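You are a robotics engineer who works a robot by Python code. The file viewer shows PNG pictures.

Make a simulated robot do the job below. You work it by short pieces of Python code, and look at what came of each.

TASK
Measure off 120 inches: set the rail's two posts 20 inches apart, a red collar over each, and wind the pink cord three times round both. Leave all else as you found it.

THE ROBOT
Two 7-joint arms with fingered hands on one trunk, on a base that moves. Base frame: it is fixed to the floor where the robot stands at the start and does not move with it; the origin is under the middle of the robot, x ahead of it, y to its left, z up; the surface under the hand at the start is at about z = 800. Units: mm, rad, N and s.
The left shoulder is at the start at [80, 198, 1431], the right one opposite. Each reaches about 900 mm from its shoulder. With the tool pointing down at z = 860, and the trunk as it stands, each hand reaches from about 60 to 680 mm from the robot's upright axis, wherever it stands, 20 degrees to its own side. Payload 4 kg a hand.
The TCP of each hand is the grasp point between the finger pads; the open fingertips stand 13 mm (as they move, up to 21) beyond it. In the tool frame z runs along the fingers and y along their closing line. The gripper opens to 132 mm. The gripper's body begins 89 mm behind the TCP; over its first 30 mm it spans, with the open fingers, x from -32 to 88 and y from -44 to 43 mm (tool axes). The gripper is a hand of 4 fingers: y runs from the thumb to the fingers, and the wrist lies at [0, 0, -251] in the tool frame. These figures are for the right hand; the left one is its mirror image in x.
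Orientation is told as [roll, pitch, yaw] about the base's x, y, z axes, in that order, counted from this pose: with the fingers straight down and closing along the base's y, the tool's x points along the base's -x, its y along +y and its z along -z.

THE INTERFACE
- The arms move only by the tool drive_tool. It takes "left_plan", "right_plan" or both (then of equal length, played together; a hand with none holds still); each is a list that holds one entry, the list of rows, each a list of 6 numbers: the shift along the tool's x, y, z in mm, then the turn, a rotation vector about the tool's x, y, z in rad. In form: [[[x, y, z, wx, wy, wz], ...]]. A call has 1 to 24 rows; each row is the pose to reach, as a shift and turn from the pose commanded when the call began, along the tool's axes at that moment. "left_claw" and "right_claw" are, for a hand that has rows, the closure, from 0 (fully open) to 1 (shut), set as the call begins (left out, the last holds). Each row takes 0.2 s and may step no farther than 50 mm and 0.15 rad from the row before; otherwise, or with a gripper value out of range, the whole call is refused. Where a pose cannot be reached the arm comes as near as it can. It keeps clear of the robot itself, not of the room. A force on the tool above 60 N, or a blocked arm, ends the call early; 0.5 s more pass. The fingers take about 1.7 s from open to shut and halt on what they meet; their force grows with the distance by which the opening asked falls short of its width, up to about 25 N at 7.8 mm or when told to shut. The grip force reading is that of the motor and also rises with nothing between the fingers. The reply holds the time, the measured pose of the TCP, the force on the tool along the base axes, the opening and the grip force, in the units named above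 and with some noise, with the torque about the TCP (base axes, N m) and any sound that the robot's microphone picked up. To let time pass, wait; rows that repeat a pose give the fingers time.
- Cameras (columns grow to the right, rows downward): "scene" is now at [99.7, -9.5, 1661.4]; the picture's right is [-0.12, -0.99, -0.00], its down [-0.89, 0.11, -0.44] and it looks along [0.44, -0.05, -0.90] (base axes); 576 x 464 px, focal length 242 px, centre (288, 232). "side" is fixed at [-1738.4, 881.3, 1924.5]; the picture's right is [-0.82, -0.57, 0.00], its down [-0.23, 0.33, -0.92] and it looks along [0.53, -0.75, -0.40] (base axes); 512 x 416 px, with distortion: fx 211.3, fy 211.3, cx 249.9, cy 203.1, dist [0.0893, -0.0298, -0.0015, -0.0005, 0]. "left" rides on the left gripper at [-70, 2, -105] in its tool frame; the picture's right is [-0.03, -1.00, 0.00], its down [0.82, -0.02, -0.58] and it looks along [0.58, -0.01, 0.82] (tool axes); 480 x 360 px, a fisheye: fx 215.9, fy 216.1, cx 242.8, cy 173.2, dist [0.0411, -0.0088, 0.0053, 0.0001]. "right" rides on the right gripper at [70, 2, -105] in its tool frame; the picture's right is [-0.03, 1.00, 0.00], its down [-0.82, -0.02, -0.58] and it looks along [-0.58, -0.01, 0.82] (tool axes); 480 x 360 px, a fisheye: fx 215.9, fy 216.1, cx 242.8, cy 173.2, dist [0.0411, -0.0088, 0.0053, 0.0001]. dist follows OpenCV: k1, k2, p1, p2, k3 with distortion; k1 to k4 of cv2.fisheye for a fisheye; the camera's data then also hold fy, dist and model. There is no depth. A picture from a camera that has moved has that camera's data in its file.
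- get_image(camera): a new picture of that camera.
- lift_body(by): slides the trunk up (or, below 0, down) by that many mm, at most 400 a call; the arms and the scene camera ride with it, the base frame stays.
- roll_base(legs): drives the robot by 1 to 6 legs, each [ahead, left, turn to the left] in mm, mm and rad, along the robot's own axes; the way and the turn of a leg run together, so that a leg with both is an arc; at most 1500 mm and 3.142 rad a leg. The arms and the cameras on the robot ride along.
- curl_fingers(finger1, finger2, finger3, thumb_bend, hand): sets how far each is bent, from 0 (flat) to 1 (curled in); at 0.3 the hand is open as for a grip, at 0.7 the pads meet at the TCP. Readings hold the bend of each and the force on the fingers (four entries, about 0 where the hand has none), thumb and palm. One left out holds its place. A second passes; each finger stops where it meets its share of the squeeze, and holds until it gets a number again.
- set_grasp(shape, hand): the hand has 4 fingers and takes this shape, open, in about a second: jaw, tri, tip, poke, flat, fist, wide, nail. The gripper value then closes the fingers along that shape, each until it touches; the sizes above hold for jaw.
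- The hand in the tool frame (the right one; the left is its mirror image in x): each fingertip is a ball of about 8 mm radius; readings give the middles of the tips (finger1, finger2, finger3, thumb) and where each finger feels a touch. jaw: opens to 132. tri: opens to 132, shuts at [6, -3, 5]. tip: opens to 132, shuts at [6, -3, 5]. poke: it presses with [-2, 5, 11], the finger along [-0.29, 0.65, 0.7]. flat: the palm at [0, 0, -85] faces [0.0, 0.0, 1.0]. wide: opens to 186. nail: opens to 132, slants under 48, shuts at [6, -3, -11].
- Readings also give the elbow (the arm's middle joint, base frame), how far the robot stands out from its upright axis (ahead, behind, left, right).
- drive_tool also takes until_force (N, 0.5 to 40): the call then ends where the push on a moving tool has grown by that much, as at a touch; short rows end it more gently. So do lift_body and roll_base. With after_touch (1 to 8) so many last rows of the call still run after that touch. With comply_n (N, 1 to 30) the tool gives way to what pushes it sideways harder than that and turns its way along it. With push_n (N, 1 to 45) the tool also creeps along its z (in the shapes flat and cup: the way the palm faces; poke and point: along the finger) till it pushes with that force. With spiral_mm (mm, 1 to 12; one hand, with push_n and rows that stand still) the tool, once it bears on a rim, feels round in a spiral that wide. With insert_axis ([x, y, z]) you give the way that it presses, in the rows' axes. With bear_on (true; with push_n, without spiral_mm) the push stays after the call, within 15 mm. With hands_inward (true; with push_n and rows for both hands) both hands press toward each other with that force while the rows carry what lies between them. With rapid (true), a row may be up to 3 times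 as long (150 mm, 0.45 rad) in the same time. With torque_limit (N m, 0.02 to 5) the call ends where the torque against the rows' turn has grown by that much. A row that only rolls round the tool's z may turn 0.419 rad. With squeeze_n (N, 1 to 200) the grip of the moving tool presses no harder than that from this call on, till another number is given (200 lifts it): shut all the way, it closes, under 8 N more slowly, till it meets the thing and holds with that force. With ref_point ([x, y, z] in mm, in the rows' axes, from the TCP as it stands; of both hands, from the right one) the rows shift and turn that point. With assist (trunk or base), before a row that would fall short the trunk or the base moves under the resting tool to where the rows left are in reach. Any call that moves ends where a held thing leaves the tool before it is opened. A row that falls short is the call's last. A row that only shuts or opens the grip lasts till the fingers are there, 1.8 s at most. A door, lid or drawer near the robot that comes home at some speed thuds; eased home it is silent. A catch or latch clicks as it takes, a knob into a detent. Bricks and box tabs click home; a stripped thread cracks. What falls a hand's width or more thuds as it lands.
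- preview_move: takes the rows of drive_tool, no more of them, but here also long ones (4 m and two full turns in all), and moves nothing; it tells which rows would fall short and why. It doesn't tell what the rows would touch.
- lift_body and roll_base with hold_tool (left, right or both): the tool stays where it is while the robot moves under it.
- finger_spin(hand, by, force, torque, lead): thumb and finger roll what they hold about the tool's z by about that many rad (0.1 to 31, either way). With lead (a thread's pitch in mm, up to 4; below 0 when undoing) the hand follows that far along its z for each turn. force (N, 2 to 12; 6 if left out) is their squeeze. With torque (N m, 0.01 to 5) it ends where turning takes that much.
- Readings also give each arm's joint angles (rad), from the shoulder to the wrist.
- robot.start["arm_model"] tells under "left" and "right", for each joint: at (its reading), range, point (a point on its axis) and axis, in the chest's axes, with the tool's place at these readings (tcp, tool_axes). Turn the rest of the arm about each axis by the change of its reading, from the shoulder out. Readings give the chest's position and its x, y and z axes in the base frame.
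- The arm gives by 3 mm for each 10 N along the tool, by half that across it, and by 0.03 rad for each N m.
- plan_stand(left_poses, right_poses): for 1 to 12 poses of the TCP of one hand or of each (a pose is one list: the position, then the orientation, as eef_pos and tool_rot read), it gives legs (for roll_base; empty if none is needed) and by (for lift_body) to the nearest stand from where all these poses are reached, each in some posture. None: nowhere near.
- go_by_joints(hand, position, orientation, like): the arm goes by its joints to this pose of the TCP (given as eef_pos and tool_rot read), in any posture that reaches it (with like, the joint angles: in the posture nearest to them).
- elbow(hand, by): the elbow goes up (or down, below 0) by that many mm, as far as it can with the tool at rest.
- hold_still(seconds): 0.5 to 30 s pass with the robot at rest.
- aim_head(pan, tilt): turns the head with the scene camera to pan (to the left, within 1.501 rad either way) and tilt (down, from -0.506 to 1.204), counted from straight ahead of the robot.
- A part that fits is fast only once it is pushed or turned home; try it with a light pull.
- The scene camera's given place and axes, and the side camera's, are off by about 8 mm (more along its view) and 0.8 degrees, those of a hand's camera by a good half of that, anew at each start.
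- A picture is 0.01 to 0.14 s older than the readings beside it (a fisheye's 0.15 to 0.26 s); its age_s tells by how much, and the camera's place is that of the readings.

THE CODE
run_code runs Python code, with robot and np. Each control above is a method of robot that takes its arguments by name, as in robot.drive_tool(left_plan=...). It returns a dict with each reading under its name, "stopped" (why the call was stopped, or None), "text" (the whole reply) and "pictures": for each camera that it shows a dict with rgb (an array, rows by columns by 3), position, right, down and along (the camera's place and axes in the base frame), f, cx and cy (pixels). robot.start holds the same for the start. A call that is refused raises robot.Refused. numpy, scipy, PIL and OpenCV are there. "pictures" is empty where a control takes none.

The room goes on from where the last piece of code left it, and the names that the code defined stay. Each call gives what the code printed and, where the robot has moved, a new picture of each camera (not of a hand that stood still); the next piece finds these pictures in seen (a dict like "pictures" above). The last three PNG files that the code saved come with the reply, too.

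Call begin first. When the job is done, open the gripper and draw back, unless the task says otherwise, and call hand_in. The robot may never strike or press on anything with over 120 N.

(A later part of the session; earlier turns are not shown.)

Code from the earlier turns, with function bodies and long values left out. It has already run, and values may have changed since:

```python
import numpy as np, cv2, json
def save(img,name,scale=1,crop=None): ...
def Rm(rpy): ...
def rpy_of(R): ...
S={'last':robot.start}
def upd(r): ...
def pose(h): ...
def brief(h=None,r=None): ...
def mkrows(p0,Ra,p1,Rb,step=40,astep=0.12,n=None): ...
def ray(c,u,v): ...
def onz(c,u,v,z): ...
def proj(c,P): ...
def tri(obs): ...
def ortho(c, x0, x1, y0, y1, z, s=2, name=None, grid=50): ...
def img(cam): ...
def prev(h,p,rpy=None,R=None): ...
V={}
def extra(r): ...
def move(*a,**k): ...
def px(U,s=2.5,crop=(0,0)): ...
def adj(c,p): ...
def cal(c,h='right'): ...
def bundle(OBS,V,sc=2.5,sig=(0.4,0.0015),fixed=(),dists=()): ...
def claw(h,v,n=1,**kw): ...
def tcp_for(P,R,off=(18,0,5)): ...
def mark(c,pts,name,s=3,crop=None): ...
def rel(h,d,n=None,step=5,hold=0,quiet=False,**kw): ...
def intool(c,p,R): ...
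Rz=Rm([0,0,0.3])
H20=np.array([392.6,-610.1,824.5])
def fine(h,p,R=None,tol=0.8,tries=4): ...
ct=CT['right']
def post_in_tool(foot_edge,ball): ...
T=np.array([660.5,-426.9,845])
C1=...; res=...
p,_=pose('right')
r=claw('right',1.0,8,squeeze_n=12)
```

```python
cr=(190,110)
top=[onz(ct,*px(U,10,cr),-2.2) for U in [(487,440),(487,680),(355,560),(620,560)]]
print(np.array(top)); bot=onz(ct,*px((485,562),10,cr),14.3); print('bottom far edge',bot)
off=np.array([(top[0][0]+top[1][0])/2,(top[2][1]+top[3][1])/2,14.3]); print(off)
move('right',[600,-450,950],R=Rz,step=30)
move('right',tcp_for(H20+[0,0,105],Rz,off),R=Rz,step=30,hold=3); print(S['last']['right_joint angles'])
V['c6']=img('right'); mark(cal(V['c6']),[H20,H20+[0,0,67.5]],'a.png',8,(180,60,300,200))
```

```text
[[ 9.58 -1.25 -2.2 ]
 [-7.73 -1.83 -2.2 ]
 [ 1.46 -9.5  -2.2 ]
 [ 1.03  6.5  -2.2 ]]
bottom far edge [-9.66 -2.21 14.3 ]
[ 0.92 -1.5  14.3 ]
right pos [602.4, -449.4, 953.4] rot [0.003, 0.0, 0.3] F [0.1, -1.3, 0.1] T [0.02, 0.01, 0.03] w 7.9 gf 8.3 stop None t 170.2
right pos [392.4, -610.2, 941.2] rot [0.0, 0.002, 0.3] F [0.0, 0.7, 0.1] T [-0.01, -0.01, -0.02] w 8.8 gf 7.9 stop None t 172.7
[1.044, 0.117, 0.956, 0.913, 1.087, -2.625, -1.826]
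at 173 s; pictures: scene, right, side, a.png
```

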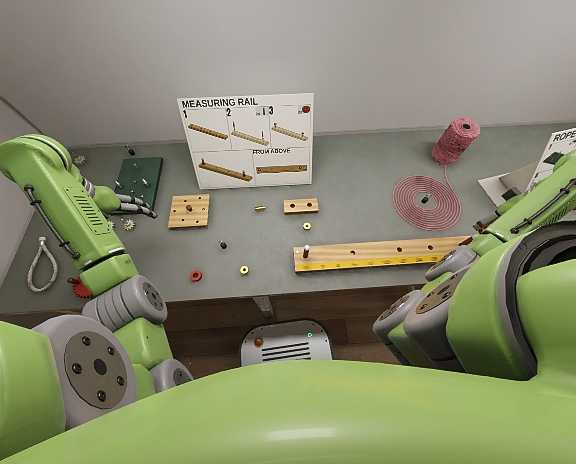

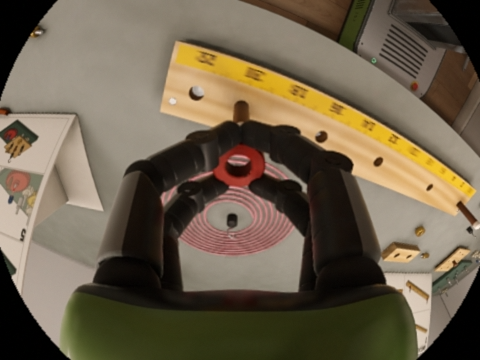

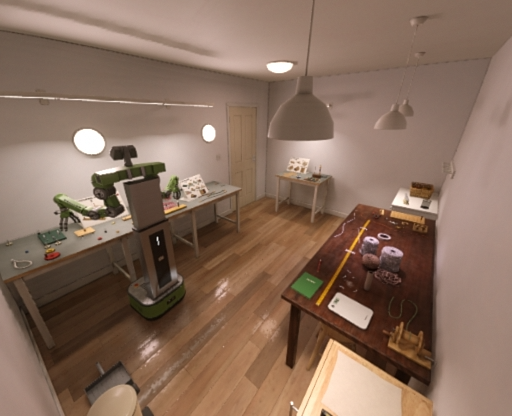

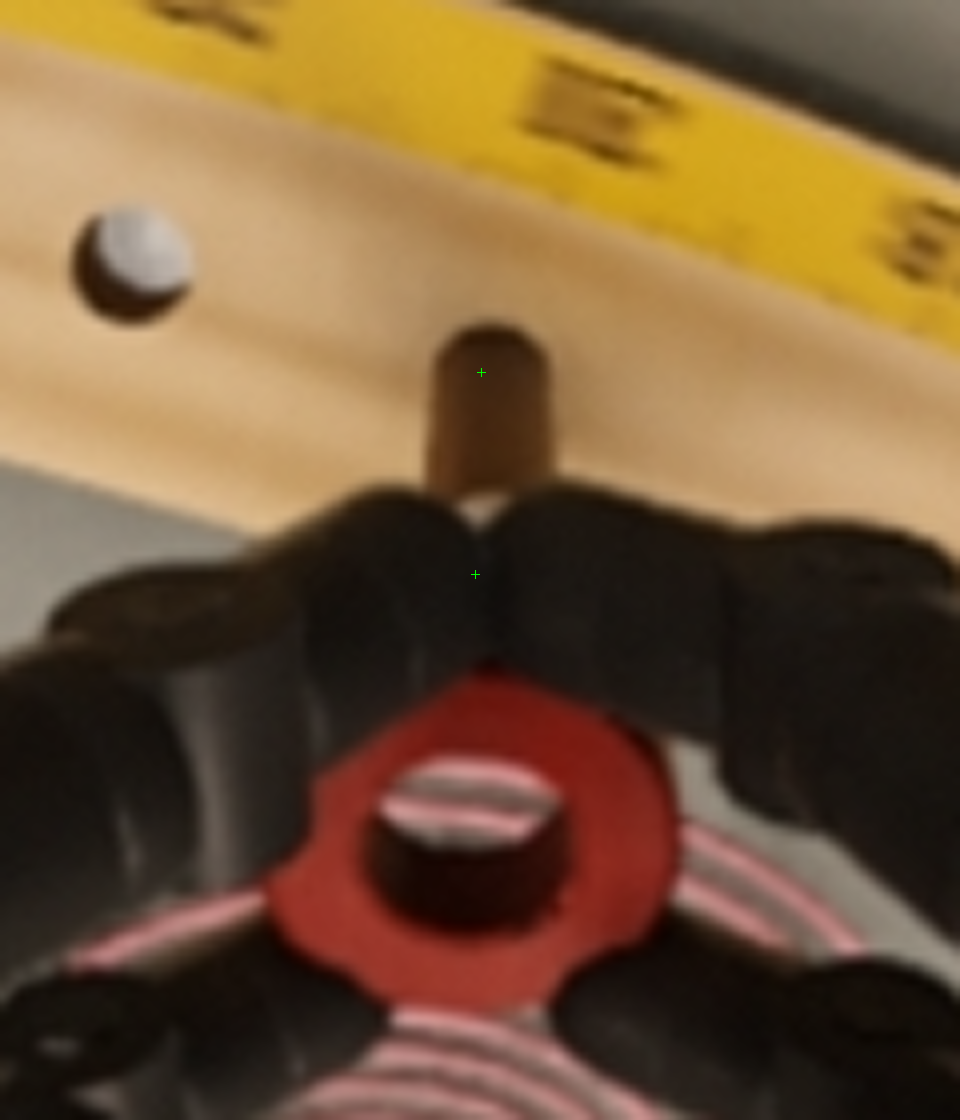

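```python
off=np.array([-0.2,-1.6,14.3])
P20=H20+Rz@np.array([-0.8,1.3,0]); print(P20)
T=tcp_for(P20+[0,0,80],Rz,off); move('right',T,R=Rz,step=8,hold=2); fine('right',T,tol=0.7)
V['c7']=img('right'); mark(cal(V['c7']),[P20,P20+[0,0,67.5]],'a.png',8,(180,60,300,200))
rel('right',[0,0,-24],step=1,until_force=3)
V['c8']=img('right'); mark(cal(V['c8']),[P20,P20+[0,0,67.5]],'b.png',8,(180,60,300,200))
```

```text
[ 392.98 -608.62  824.5 ]
right pos [392.6, -607.0, 920.4] rot [0.0, 0.002, 0.3] F [0.0, -0.5, -0.2] T [-0.03, 0.02, 0.0] w 8.8 gf 8.8 stop None t 173.8
right pos [392.5, -605.7, 917.1] rot [0.0, 0.002, 0.3] F [0.1, 0.4, -0.5] T [0.02, -0.01, 0.0] w 8.8 gf 7.6 stop None t 178.4
right pos [393.1, -607.1, 914.2] rot [0.0, 0.002, 0.3] F [0.3, -0.1, 0.6] T [-0.02, 0.02, 0.01] w 7.3 gf 9.9 stop stopped in row 8 (right hand): the force on the tool changed by as much as was asked; the commanded pose now lies on the row's line, as far along as the tool got t 180.6
   ff [14.4, 6.5, 13.5, 0.1, 0.0, 0.0] [[15.1, 3.9, 5.6], [-14.3, 9.5, 6.3], [-14.7, -11.8, 5.1], None] None
   !! stopped in row 8 (right hand): the force on the tool changed by as much as was asked; the commanded pose now lies on the row's line, as far along as the tool got
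at 181 s; pictures: scene, right, side, a.png, b.png
```

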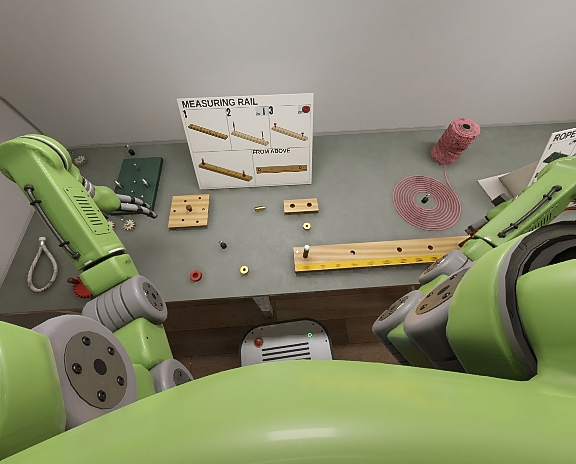

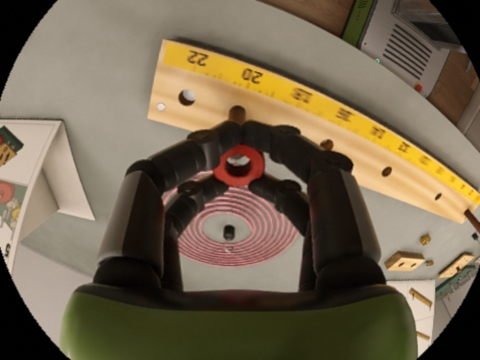

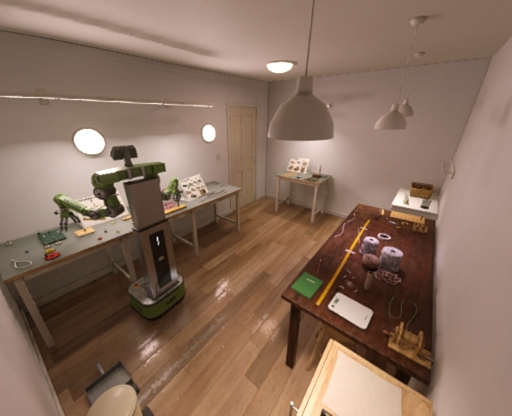

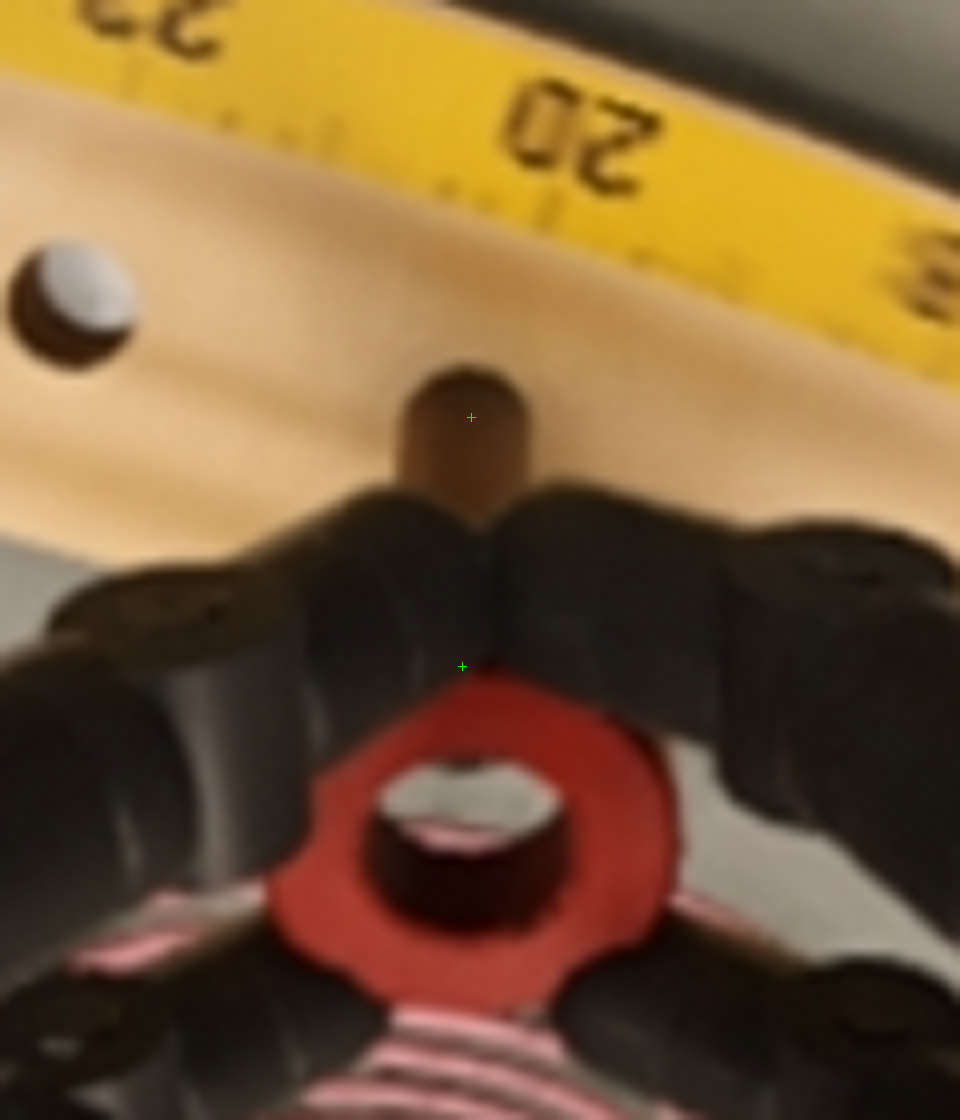

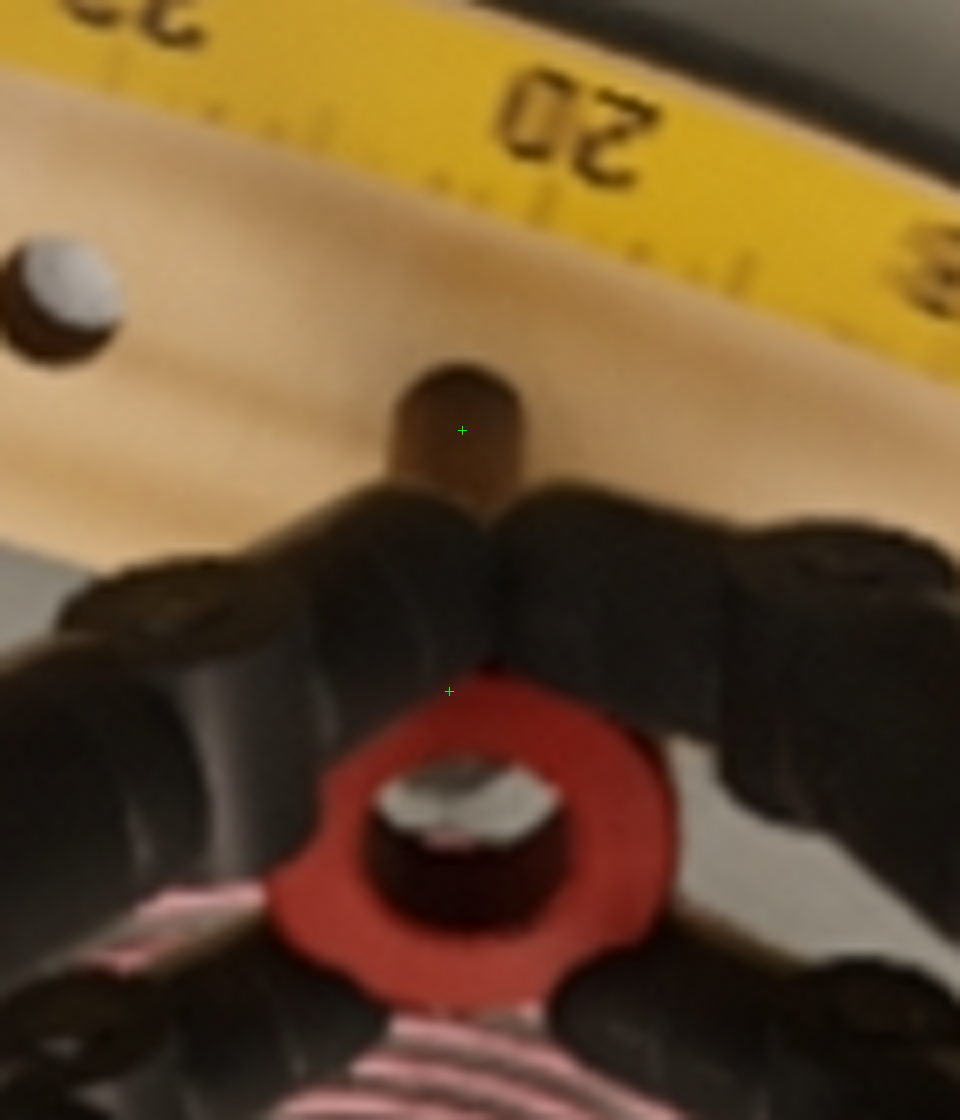

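```python
cr=(180,60)
for nm,zt,U in (('c7',917.5-824.5,(466,366)),('c8',914.2-824.5,(458,362))):
    print(nm,'post base centre in tool',onz(ct,*px(U,8,cr),zt)-[8.2,0,0])
for z in (-2,0):
    t=np.array([onz(ct,*px(U,8,cr),z) for U in [(467,755),(467,936),(362,845),(573,845)]]); print(z,t[:2,0].mean(),t[2:,1].mean(),t[0,0]-t[1,0],t[3,1]-t[2,1])
print('bottom far',onz(ct,*px((467,846),8,cr),14.3))
# dome far silhouette
o,d=ray(ct,*px((455,793),8,cr)); 
for zc in (914.2-892,): 
    q=o+d*(zc-o[2])/d[2]; print('dome centre ~',q[0]+8/d[2],q[1])
# compare with free post view
p=np.array([409.1,-603.9,936.5]); c=cal(V['t20'])
for z in (890,892,894): print(onz(c,*px((535,557),6,(150,20)),z))
save(V['c8'],'a.png',20,(215,140,265,190))
```

```text
c7 post base centre in tool [ 1.03 -2.79 93.  ]
c8 post base centre in tool [ 2.58 -3.65 89.7 ]
-2 1.050839488525689 -1.6792699480054267 16.307214792517456 15.944510760013948
0 -0.2515486773594162 -1.747200551283664 16.60525634251796 16.235923288847193
bottom far [-9.29 -2.27 14.3 ]
dome centre ~ 0.6771053409337888 -3.432960003685234
[ 393.48 -609.79  890.  ]
[ 392.82 -609.96  892.  ]
[ 392.15 -610.13  894.  ]
at 181 s; pictures: a.png
```

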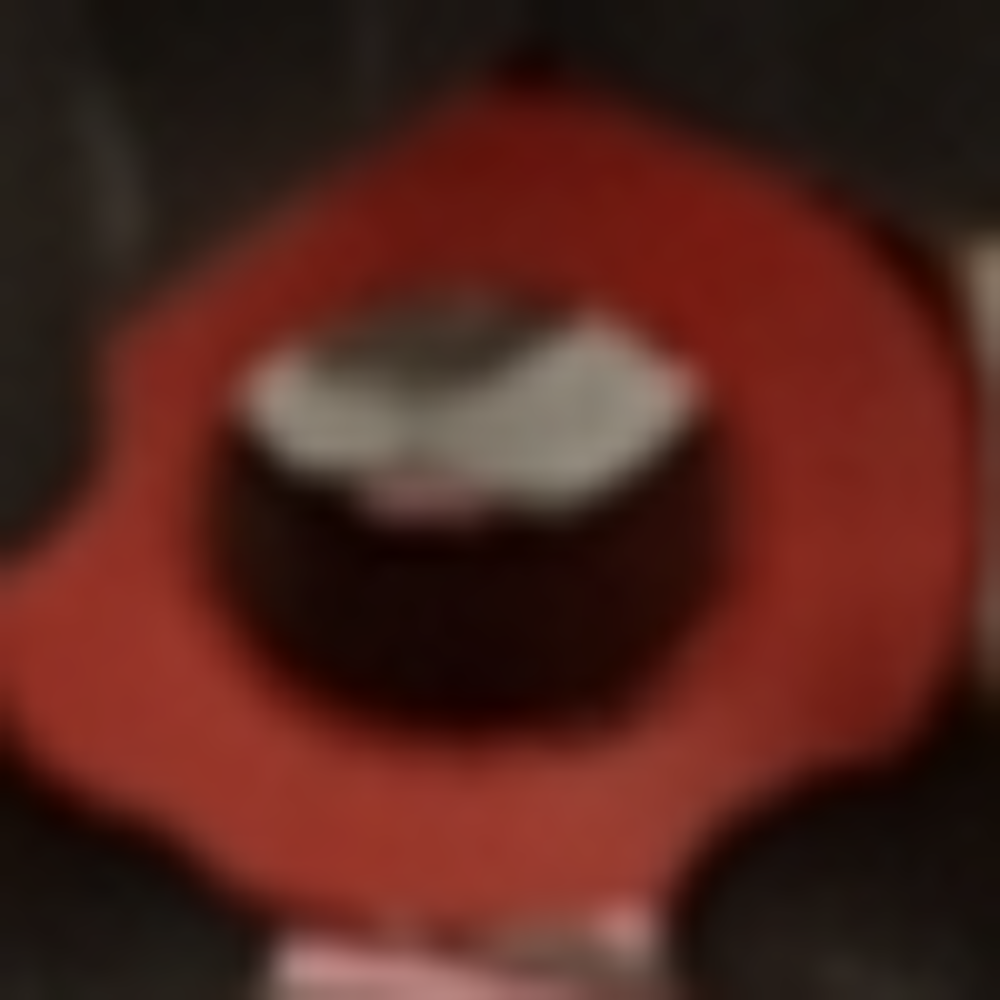

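```python
rel('right',[0,0,1.0],hold=1)
rel('right',Rz@np.array([3.1,-1.3,0]),n=2,hold=3)
V['c9']=img('right'); mark(cal(V['c9']),[],'a.png',8,(180,60,300,200)); save(V['c9'],'b.png',20,(215,140,265,190))
```

```text
right pos [392.9, -606.2, 914.0] rot [0.0, 0.002, 0.3] F [0.9, -0.3, 0.6] T [-0.01, 0.01, 0.03] w 8.8 gf 8.6 stop None t 181.2
   ff [12.8, 5.4, 13.3, 0.0, 0.0, 0.1] [[14.5, 4.0, 4.1], [-15.4, 9.3, 5.3], [-15.0, -12.3, 4.7], None] None
right pos [390.1, -607.0, 914.2] rot [0.0, 0.002, 0.3] F [0.1, -0.4, -0.1] T [-0.01, -0.04, 0.0] w 8.7 gf 8.6 stop None t 182.2
   ff [12.7, 5.2, 13.3, 0.0, 0.0, 0.1] [[14.7, 4.0, 4.2], [-15.6, 9.2, 5.1], [-14.9, -12.0, 4.2], None] [-0.2, 0.61, -0.25]
at 182 s; pictures: scene, right, side, a.png, b.png
```

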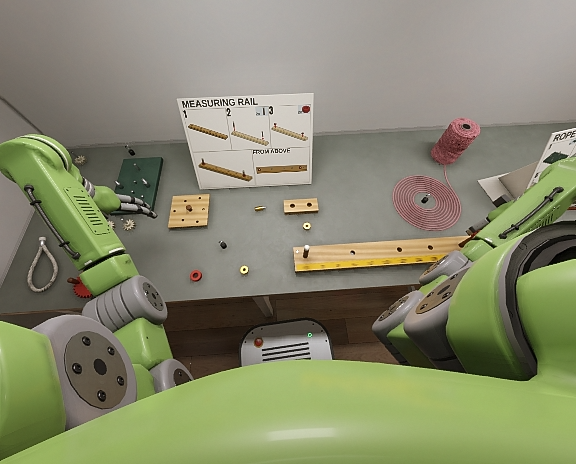

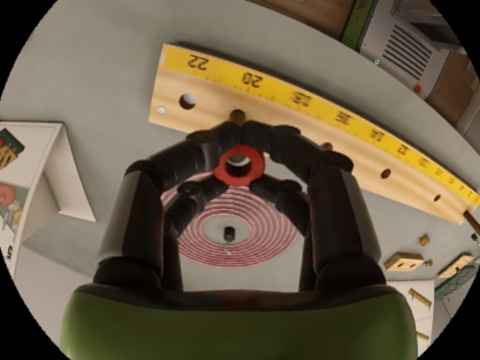

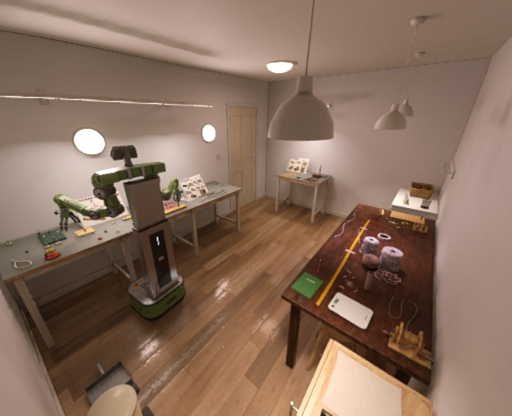

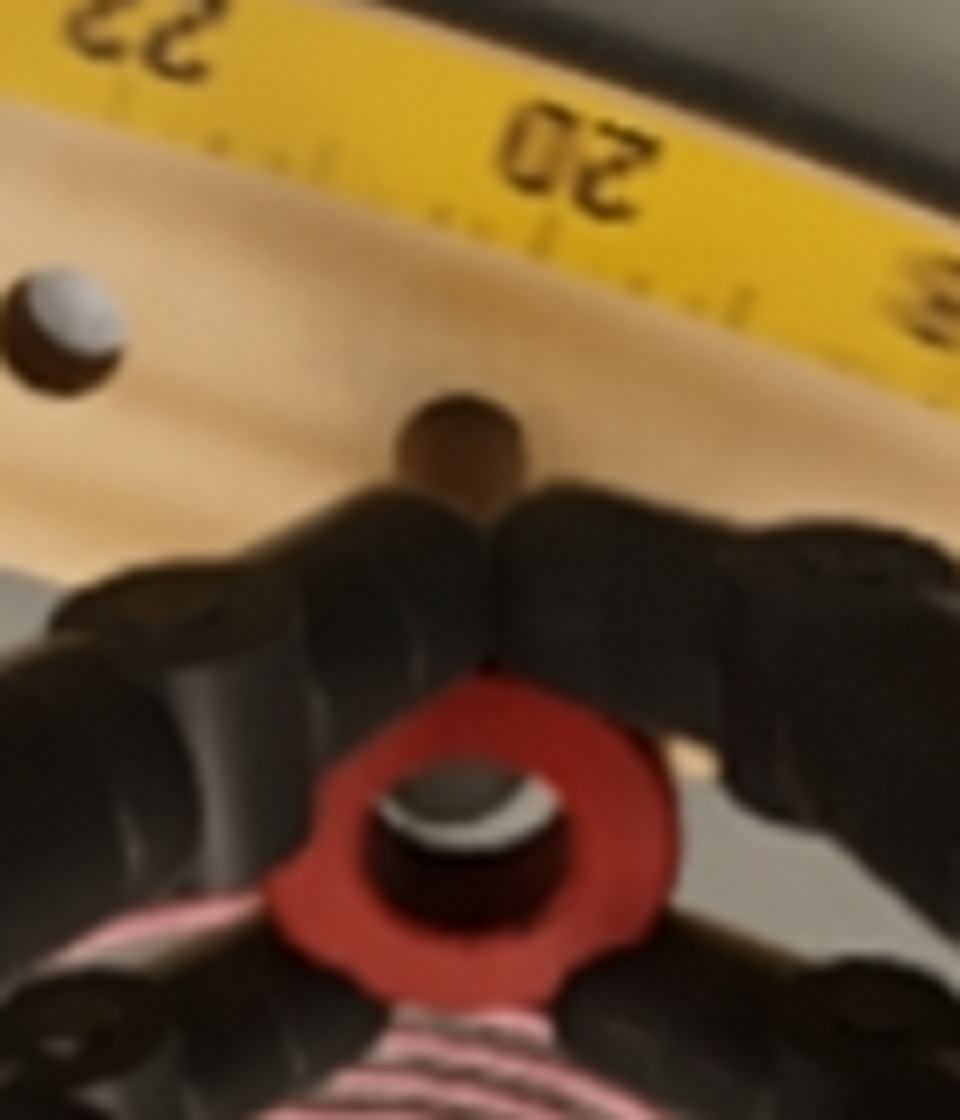

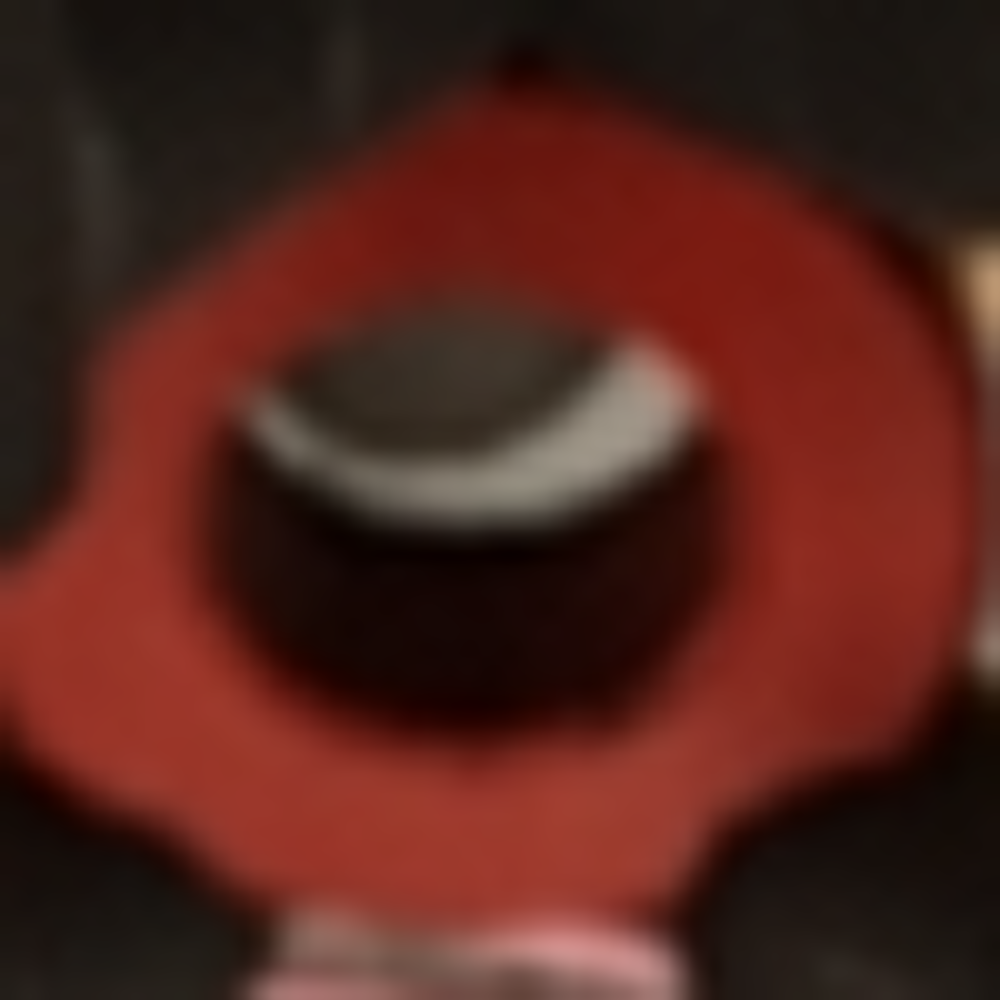

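```python
rel('right',Rz@np.array([0.6,-1.3,0]),n=1,hold=3)
V['c9']=img('right'); save(V['c9'],'a.png',20,(215,140,265,190))
rel('right',[0,0,-12],step=0.8,until_force=3)
V['c10']=img('right'); save(V['c10'],'b.png',20,(215,140,265,190))
```

```text
right pos [389.0, -607.5, 913.3] rot [0.0, 0.002, 0.3] F [0.0, -0.2, 0.6] T [0.01, 0.01, 0.02] w 8.7 gf 8.1 stop None t 183.1
   ff [12.7, 5.2, 13.3, 0.1, 0.0, 0.0] [[14.0, 4.0, 3.4], [-15.1, 9.4, 4.8], [-15.5, -12.5, 4.9], None] [-0.2, -0.51, -0.22]
right pos [388.4, -608.3, 900.0] rot [0.0, 0.003, 0.3] F [0.7, 0.2, 0.0] T [0.01, -0.01, 0.01] w 8.7 gf 8.0 stop None t 186.4
   ff [12.6, 5.2, 13.2, 0.1, 0.1, 0.0] [[13.4, 3.7, 3.9], [-14.7, 10.1, 5.0], [-15.2, -11.7, 5.3], None] None
at 186 s; pictures: scene, right, side, a.png, b.png
```

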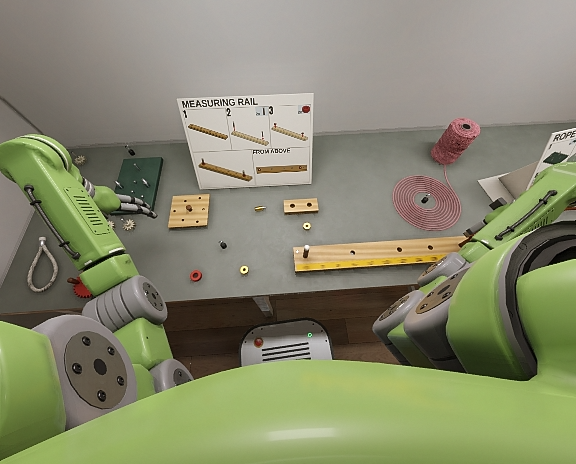

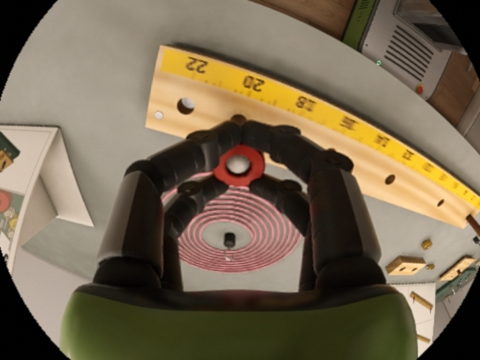

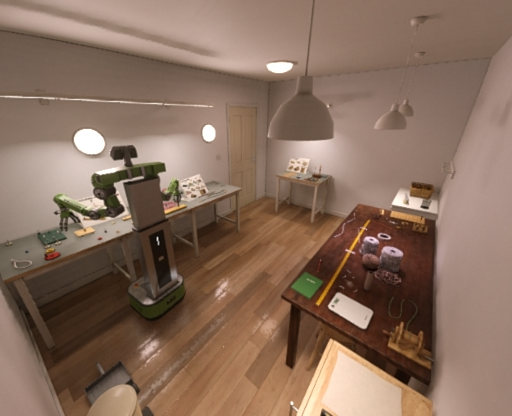

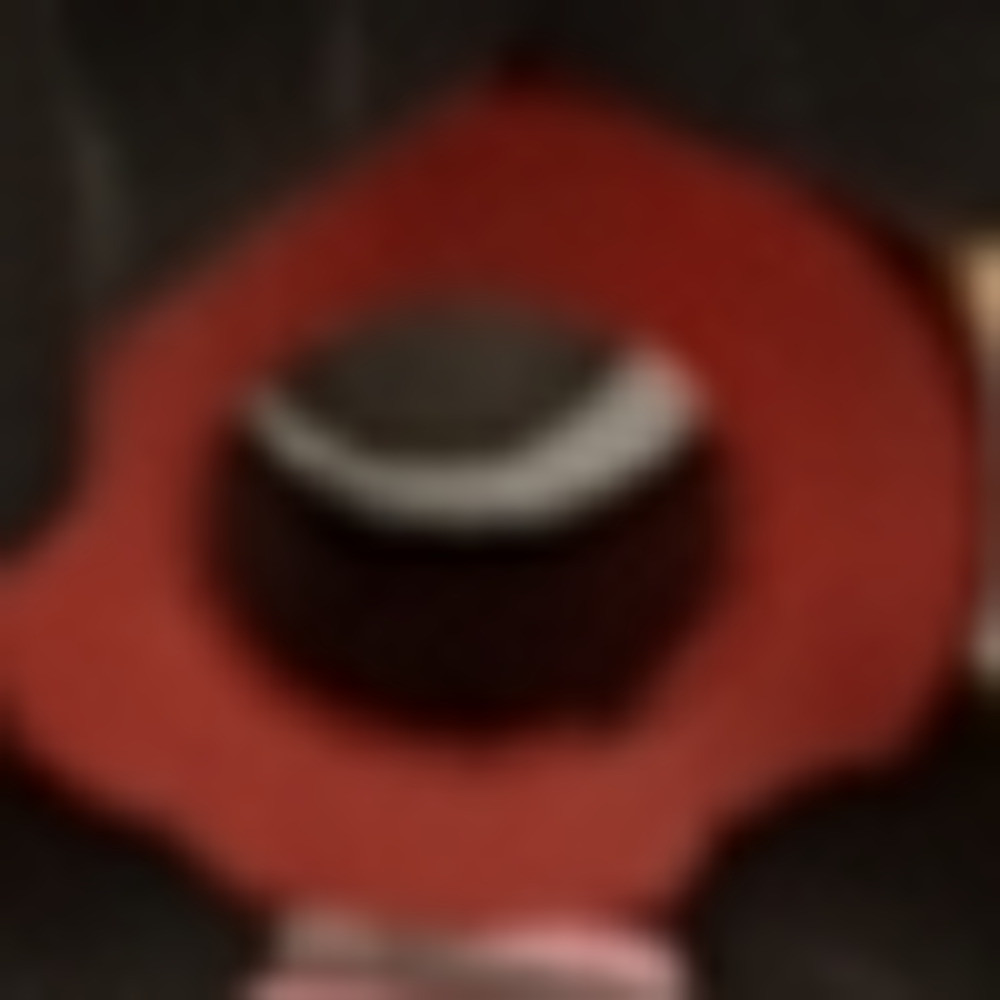

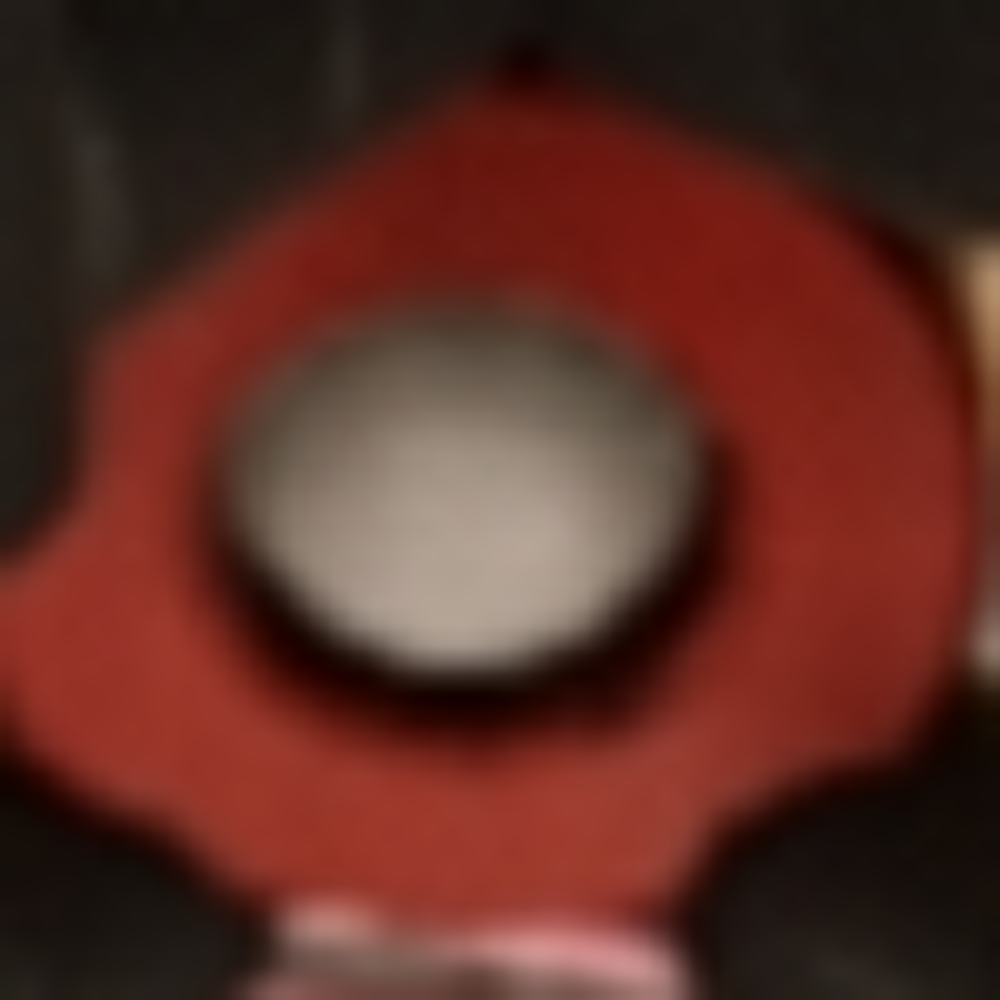

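```python
rel('right',[1.2,0,-30],step=3,until_force=4)
p,_=pose('right')
rel('right',[0.8,0,836-p[2]],step=2,until_force=4)
V['c10']=img('right'); save(V['c10'],'b.png',6,(150,80,330,260))
```

```text
right pos [390.2, -608.8, 872.1] rot [0.0, 0.002, 0.3] F [-0.5, 0.1, 0.7] T [-0.01, 0.0, 0.02] w 8.7 gf 9.2 stop None t 189.1
   ff [12.8, 5.3, 13.3, 0.0, 0.0, 0.1] [[14.4, 4.3, 3.8], [-15.6, 9.7, 5.2], [-14.6, -12.0, 5.2], None] None
right pos [391.1, -609.6, 840.3] rot [-0.002, 0.002, 0.3] F [0.1, -2.0, 2.2] T [0.02, -0.06, 0.0] w 8.7 gf 10.6 stop stopped in row 19 (right hand): the force on the tool changed by as much as was asked; the commanded pose now lies on the row's line, as far along as the tool got t 193.5
   ff [14.6, 7.9, 14.9, 0.0, 0.0, 0.0] [[14.8, 3.7, 4.0], [-14.9, 9.9, 7.1], [-15.3, -11.5, 5.1], None] None
   !! stopped in row 19 (right hand): the force on the tool changed by as much as was asked; the commanded pose now lies on the row's line, as far along as the tool got
at 194 s; pictures: scene, right, side, b.png
```

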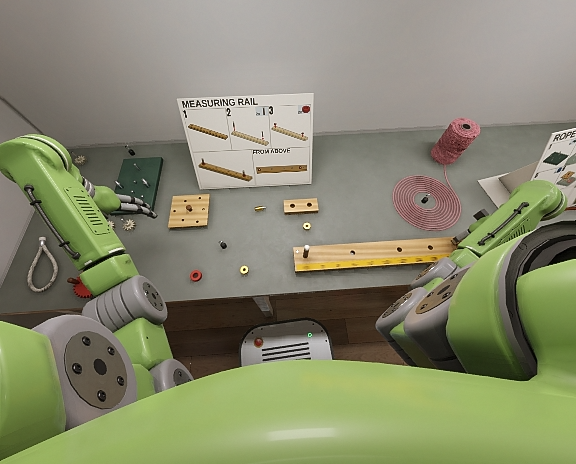

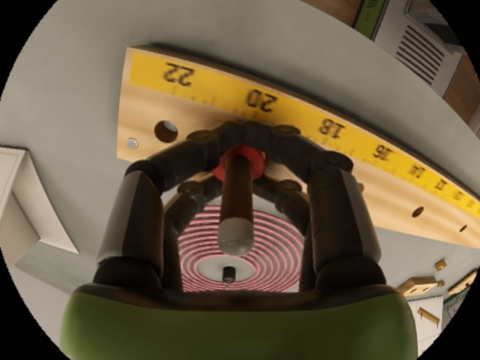

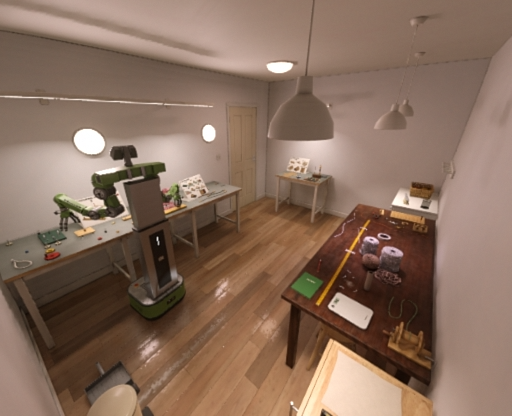

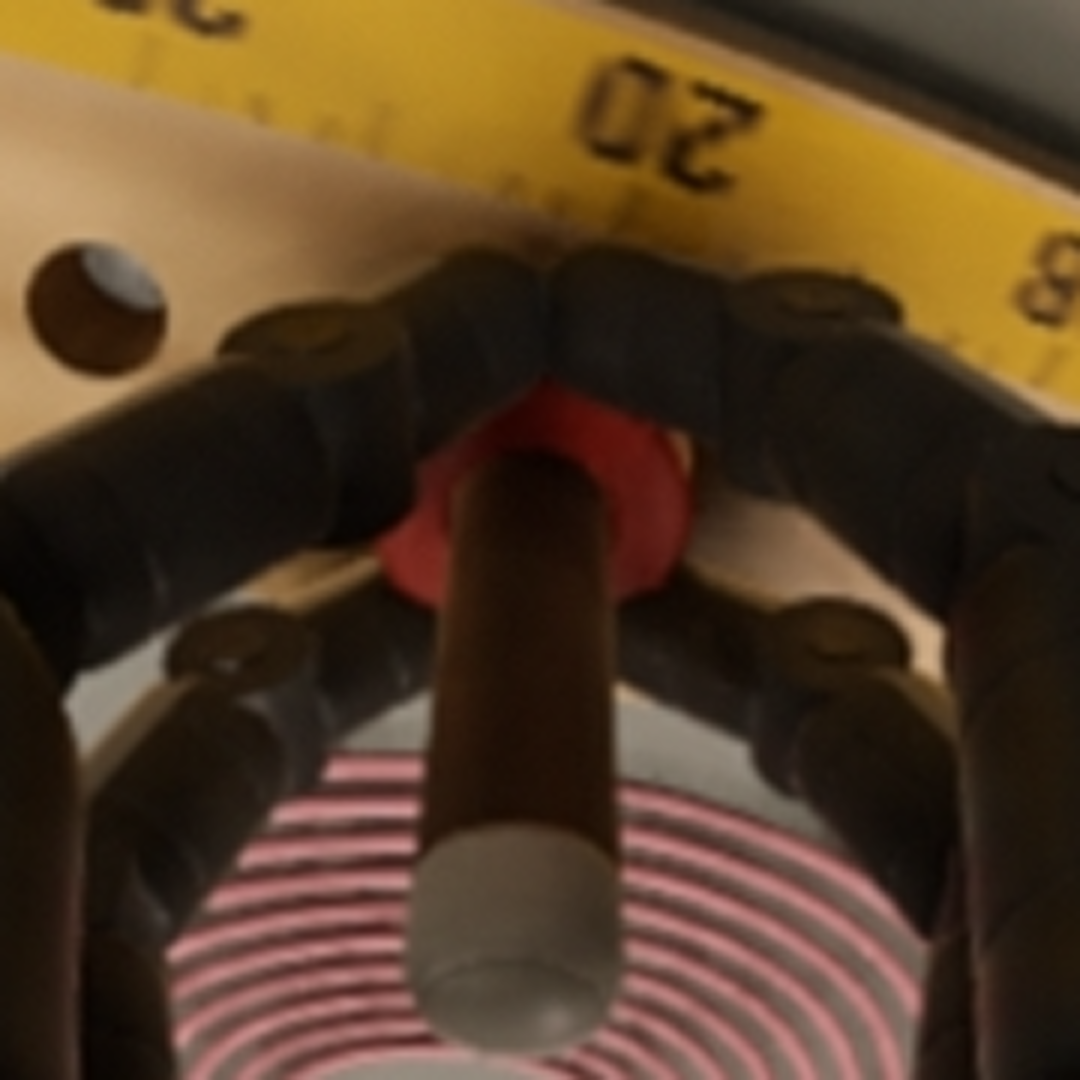

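```python
claw('right',0.62,2)
rel('right',[0,0,95],step=15,hold=2)
V['t20b']=img('right'); mark(cal(V['t20b']),[H20,H20+[0,0,14],H20+[0,0,67.5]],'a.png',6,(150,20,330,200))
print(S['last']['left_joint angles'])
move('left',[520,200,960],rpy=[0,0,0.6],hold=3); V['l1']=img('left'); print(S['last']['left_joint angles'])
move('left',[520,50,950],rpy=[0,0,1.3],hold=3); V['l2']=img('left'); print(S['last']['left_joint angles'])
save(V['l1'],'b.png',2.5);save(V['l2'],'c.png',2.5)
```

```text
right pos [390.2, -608.4, 934.2] rot [-0.002, 0.002, 0.3] F [0.7, 1.2, -0.5] T [0.02, 0.0, 0.03] w 50.5 gf 0.1 stop None t 196.7
   ff [0.1, 0.0, 0.0, 0.0, 0.1, 0.1] None [-0.44, 0.69, -0.11]
[0.466, -0.25, 1.375, 0.935, 1.841, 2.868, -2.74]
left pos [523.9, 198.5, 958.9] rot [-0.001, 0.002, 0.602] F [0.3, -0.1, -0.9] T [0.03, 0.01, -0.01] w 131.8 gf 0.1 stop None t 198.6
[0.003, -0.44, 1.4, 1.075, 1.936, 2.768, -2.182]
left pos [517.6, 54.8, 951.7] rot [0.0, -0.004, 1.295] F [-0.6, 0.3, 0.6] T [-0.01, 0.03, -0.01] w 131.8 gf 0.1 stop None t 201.1
[-0.37, -0.284, 1.192, 1.145, 1.881, 2.82, -1.164]
at 201 s; pictures: scene, right, left, side, a.png, b.png, c.png
```

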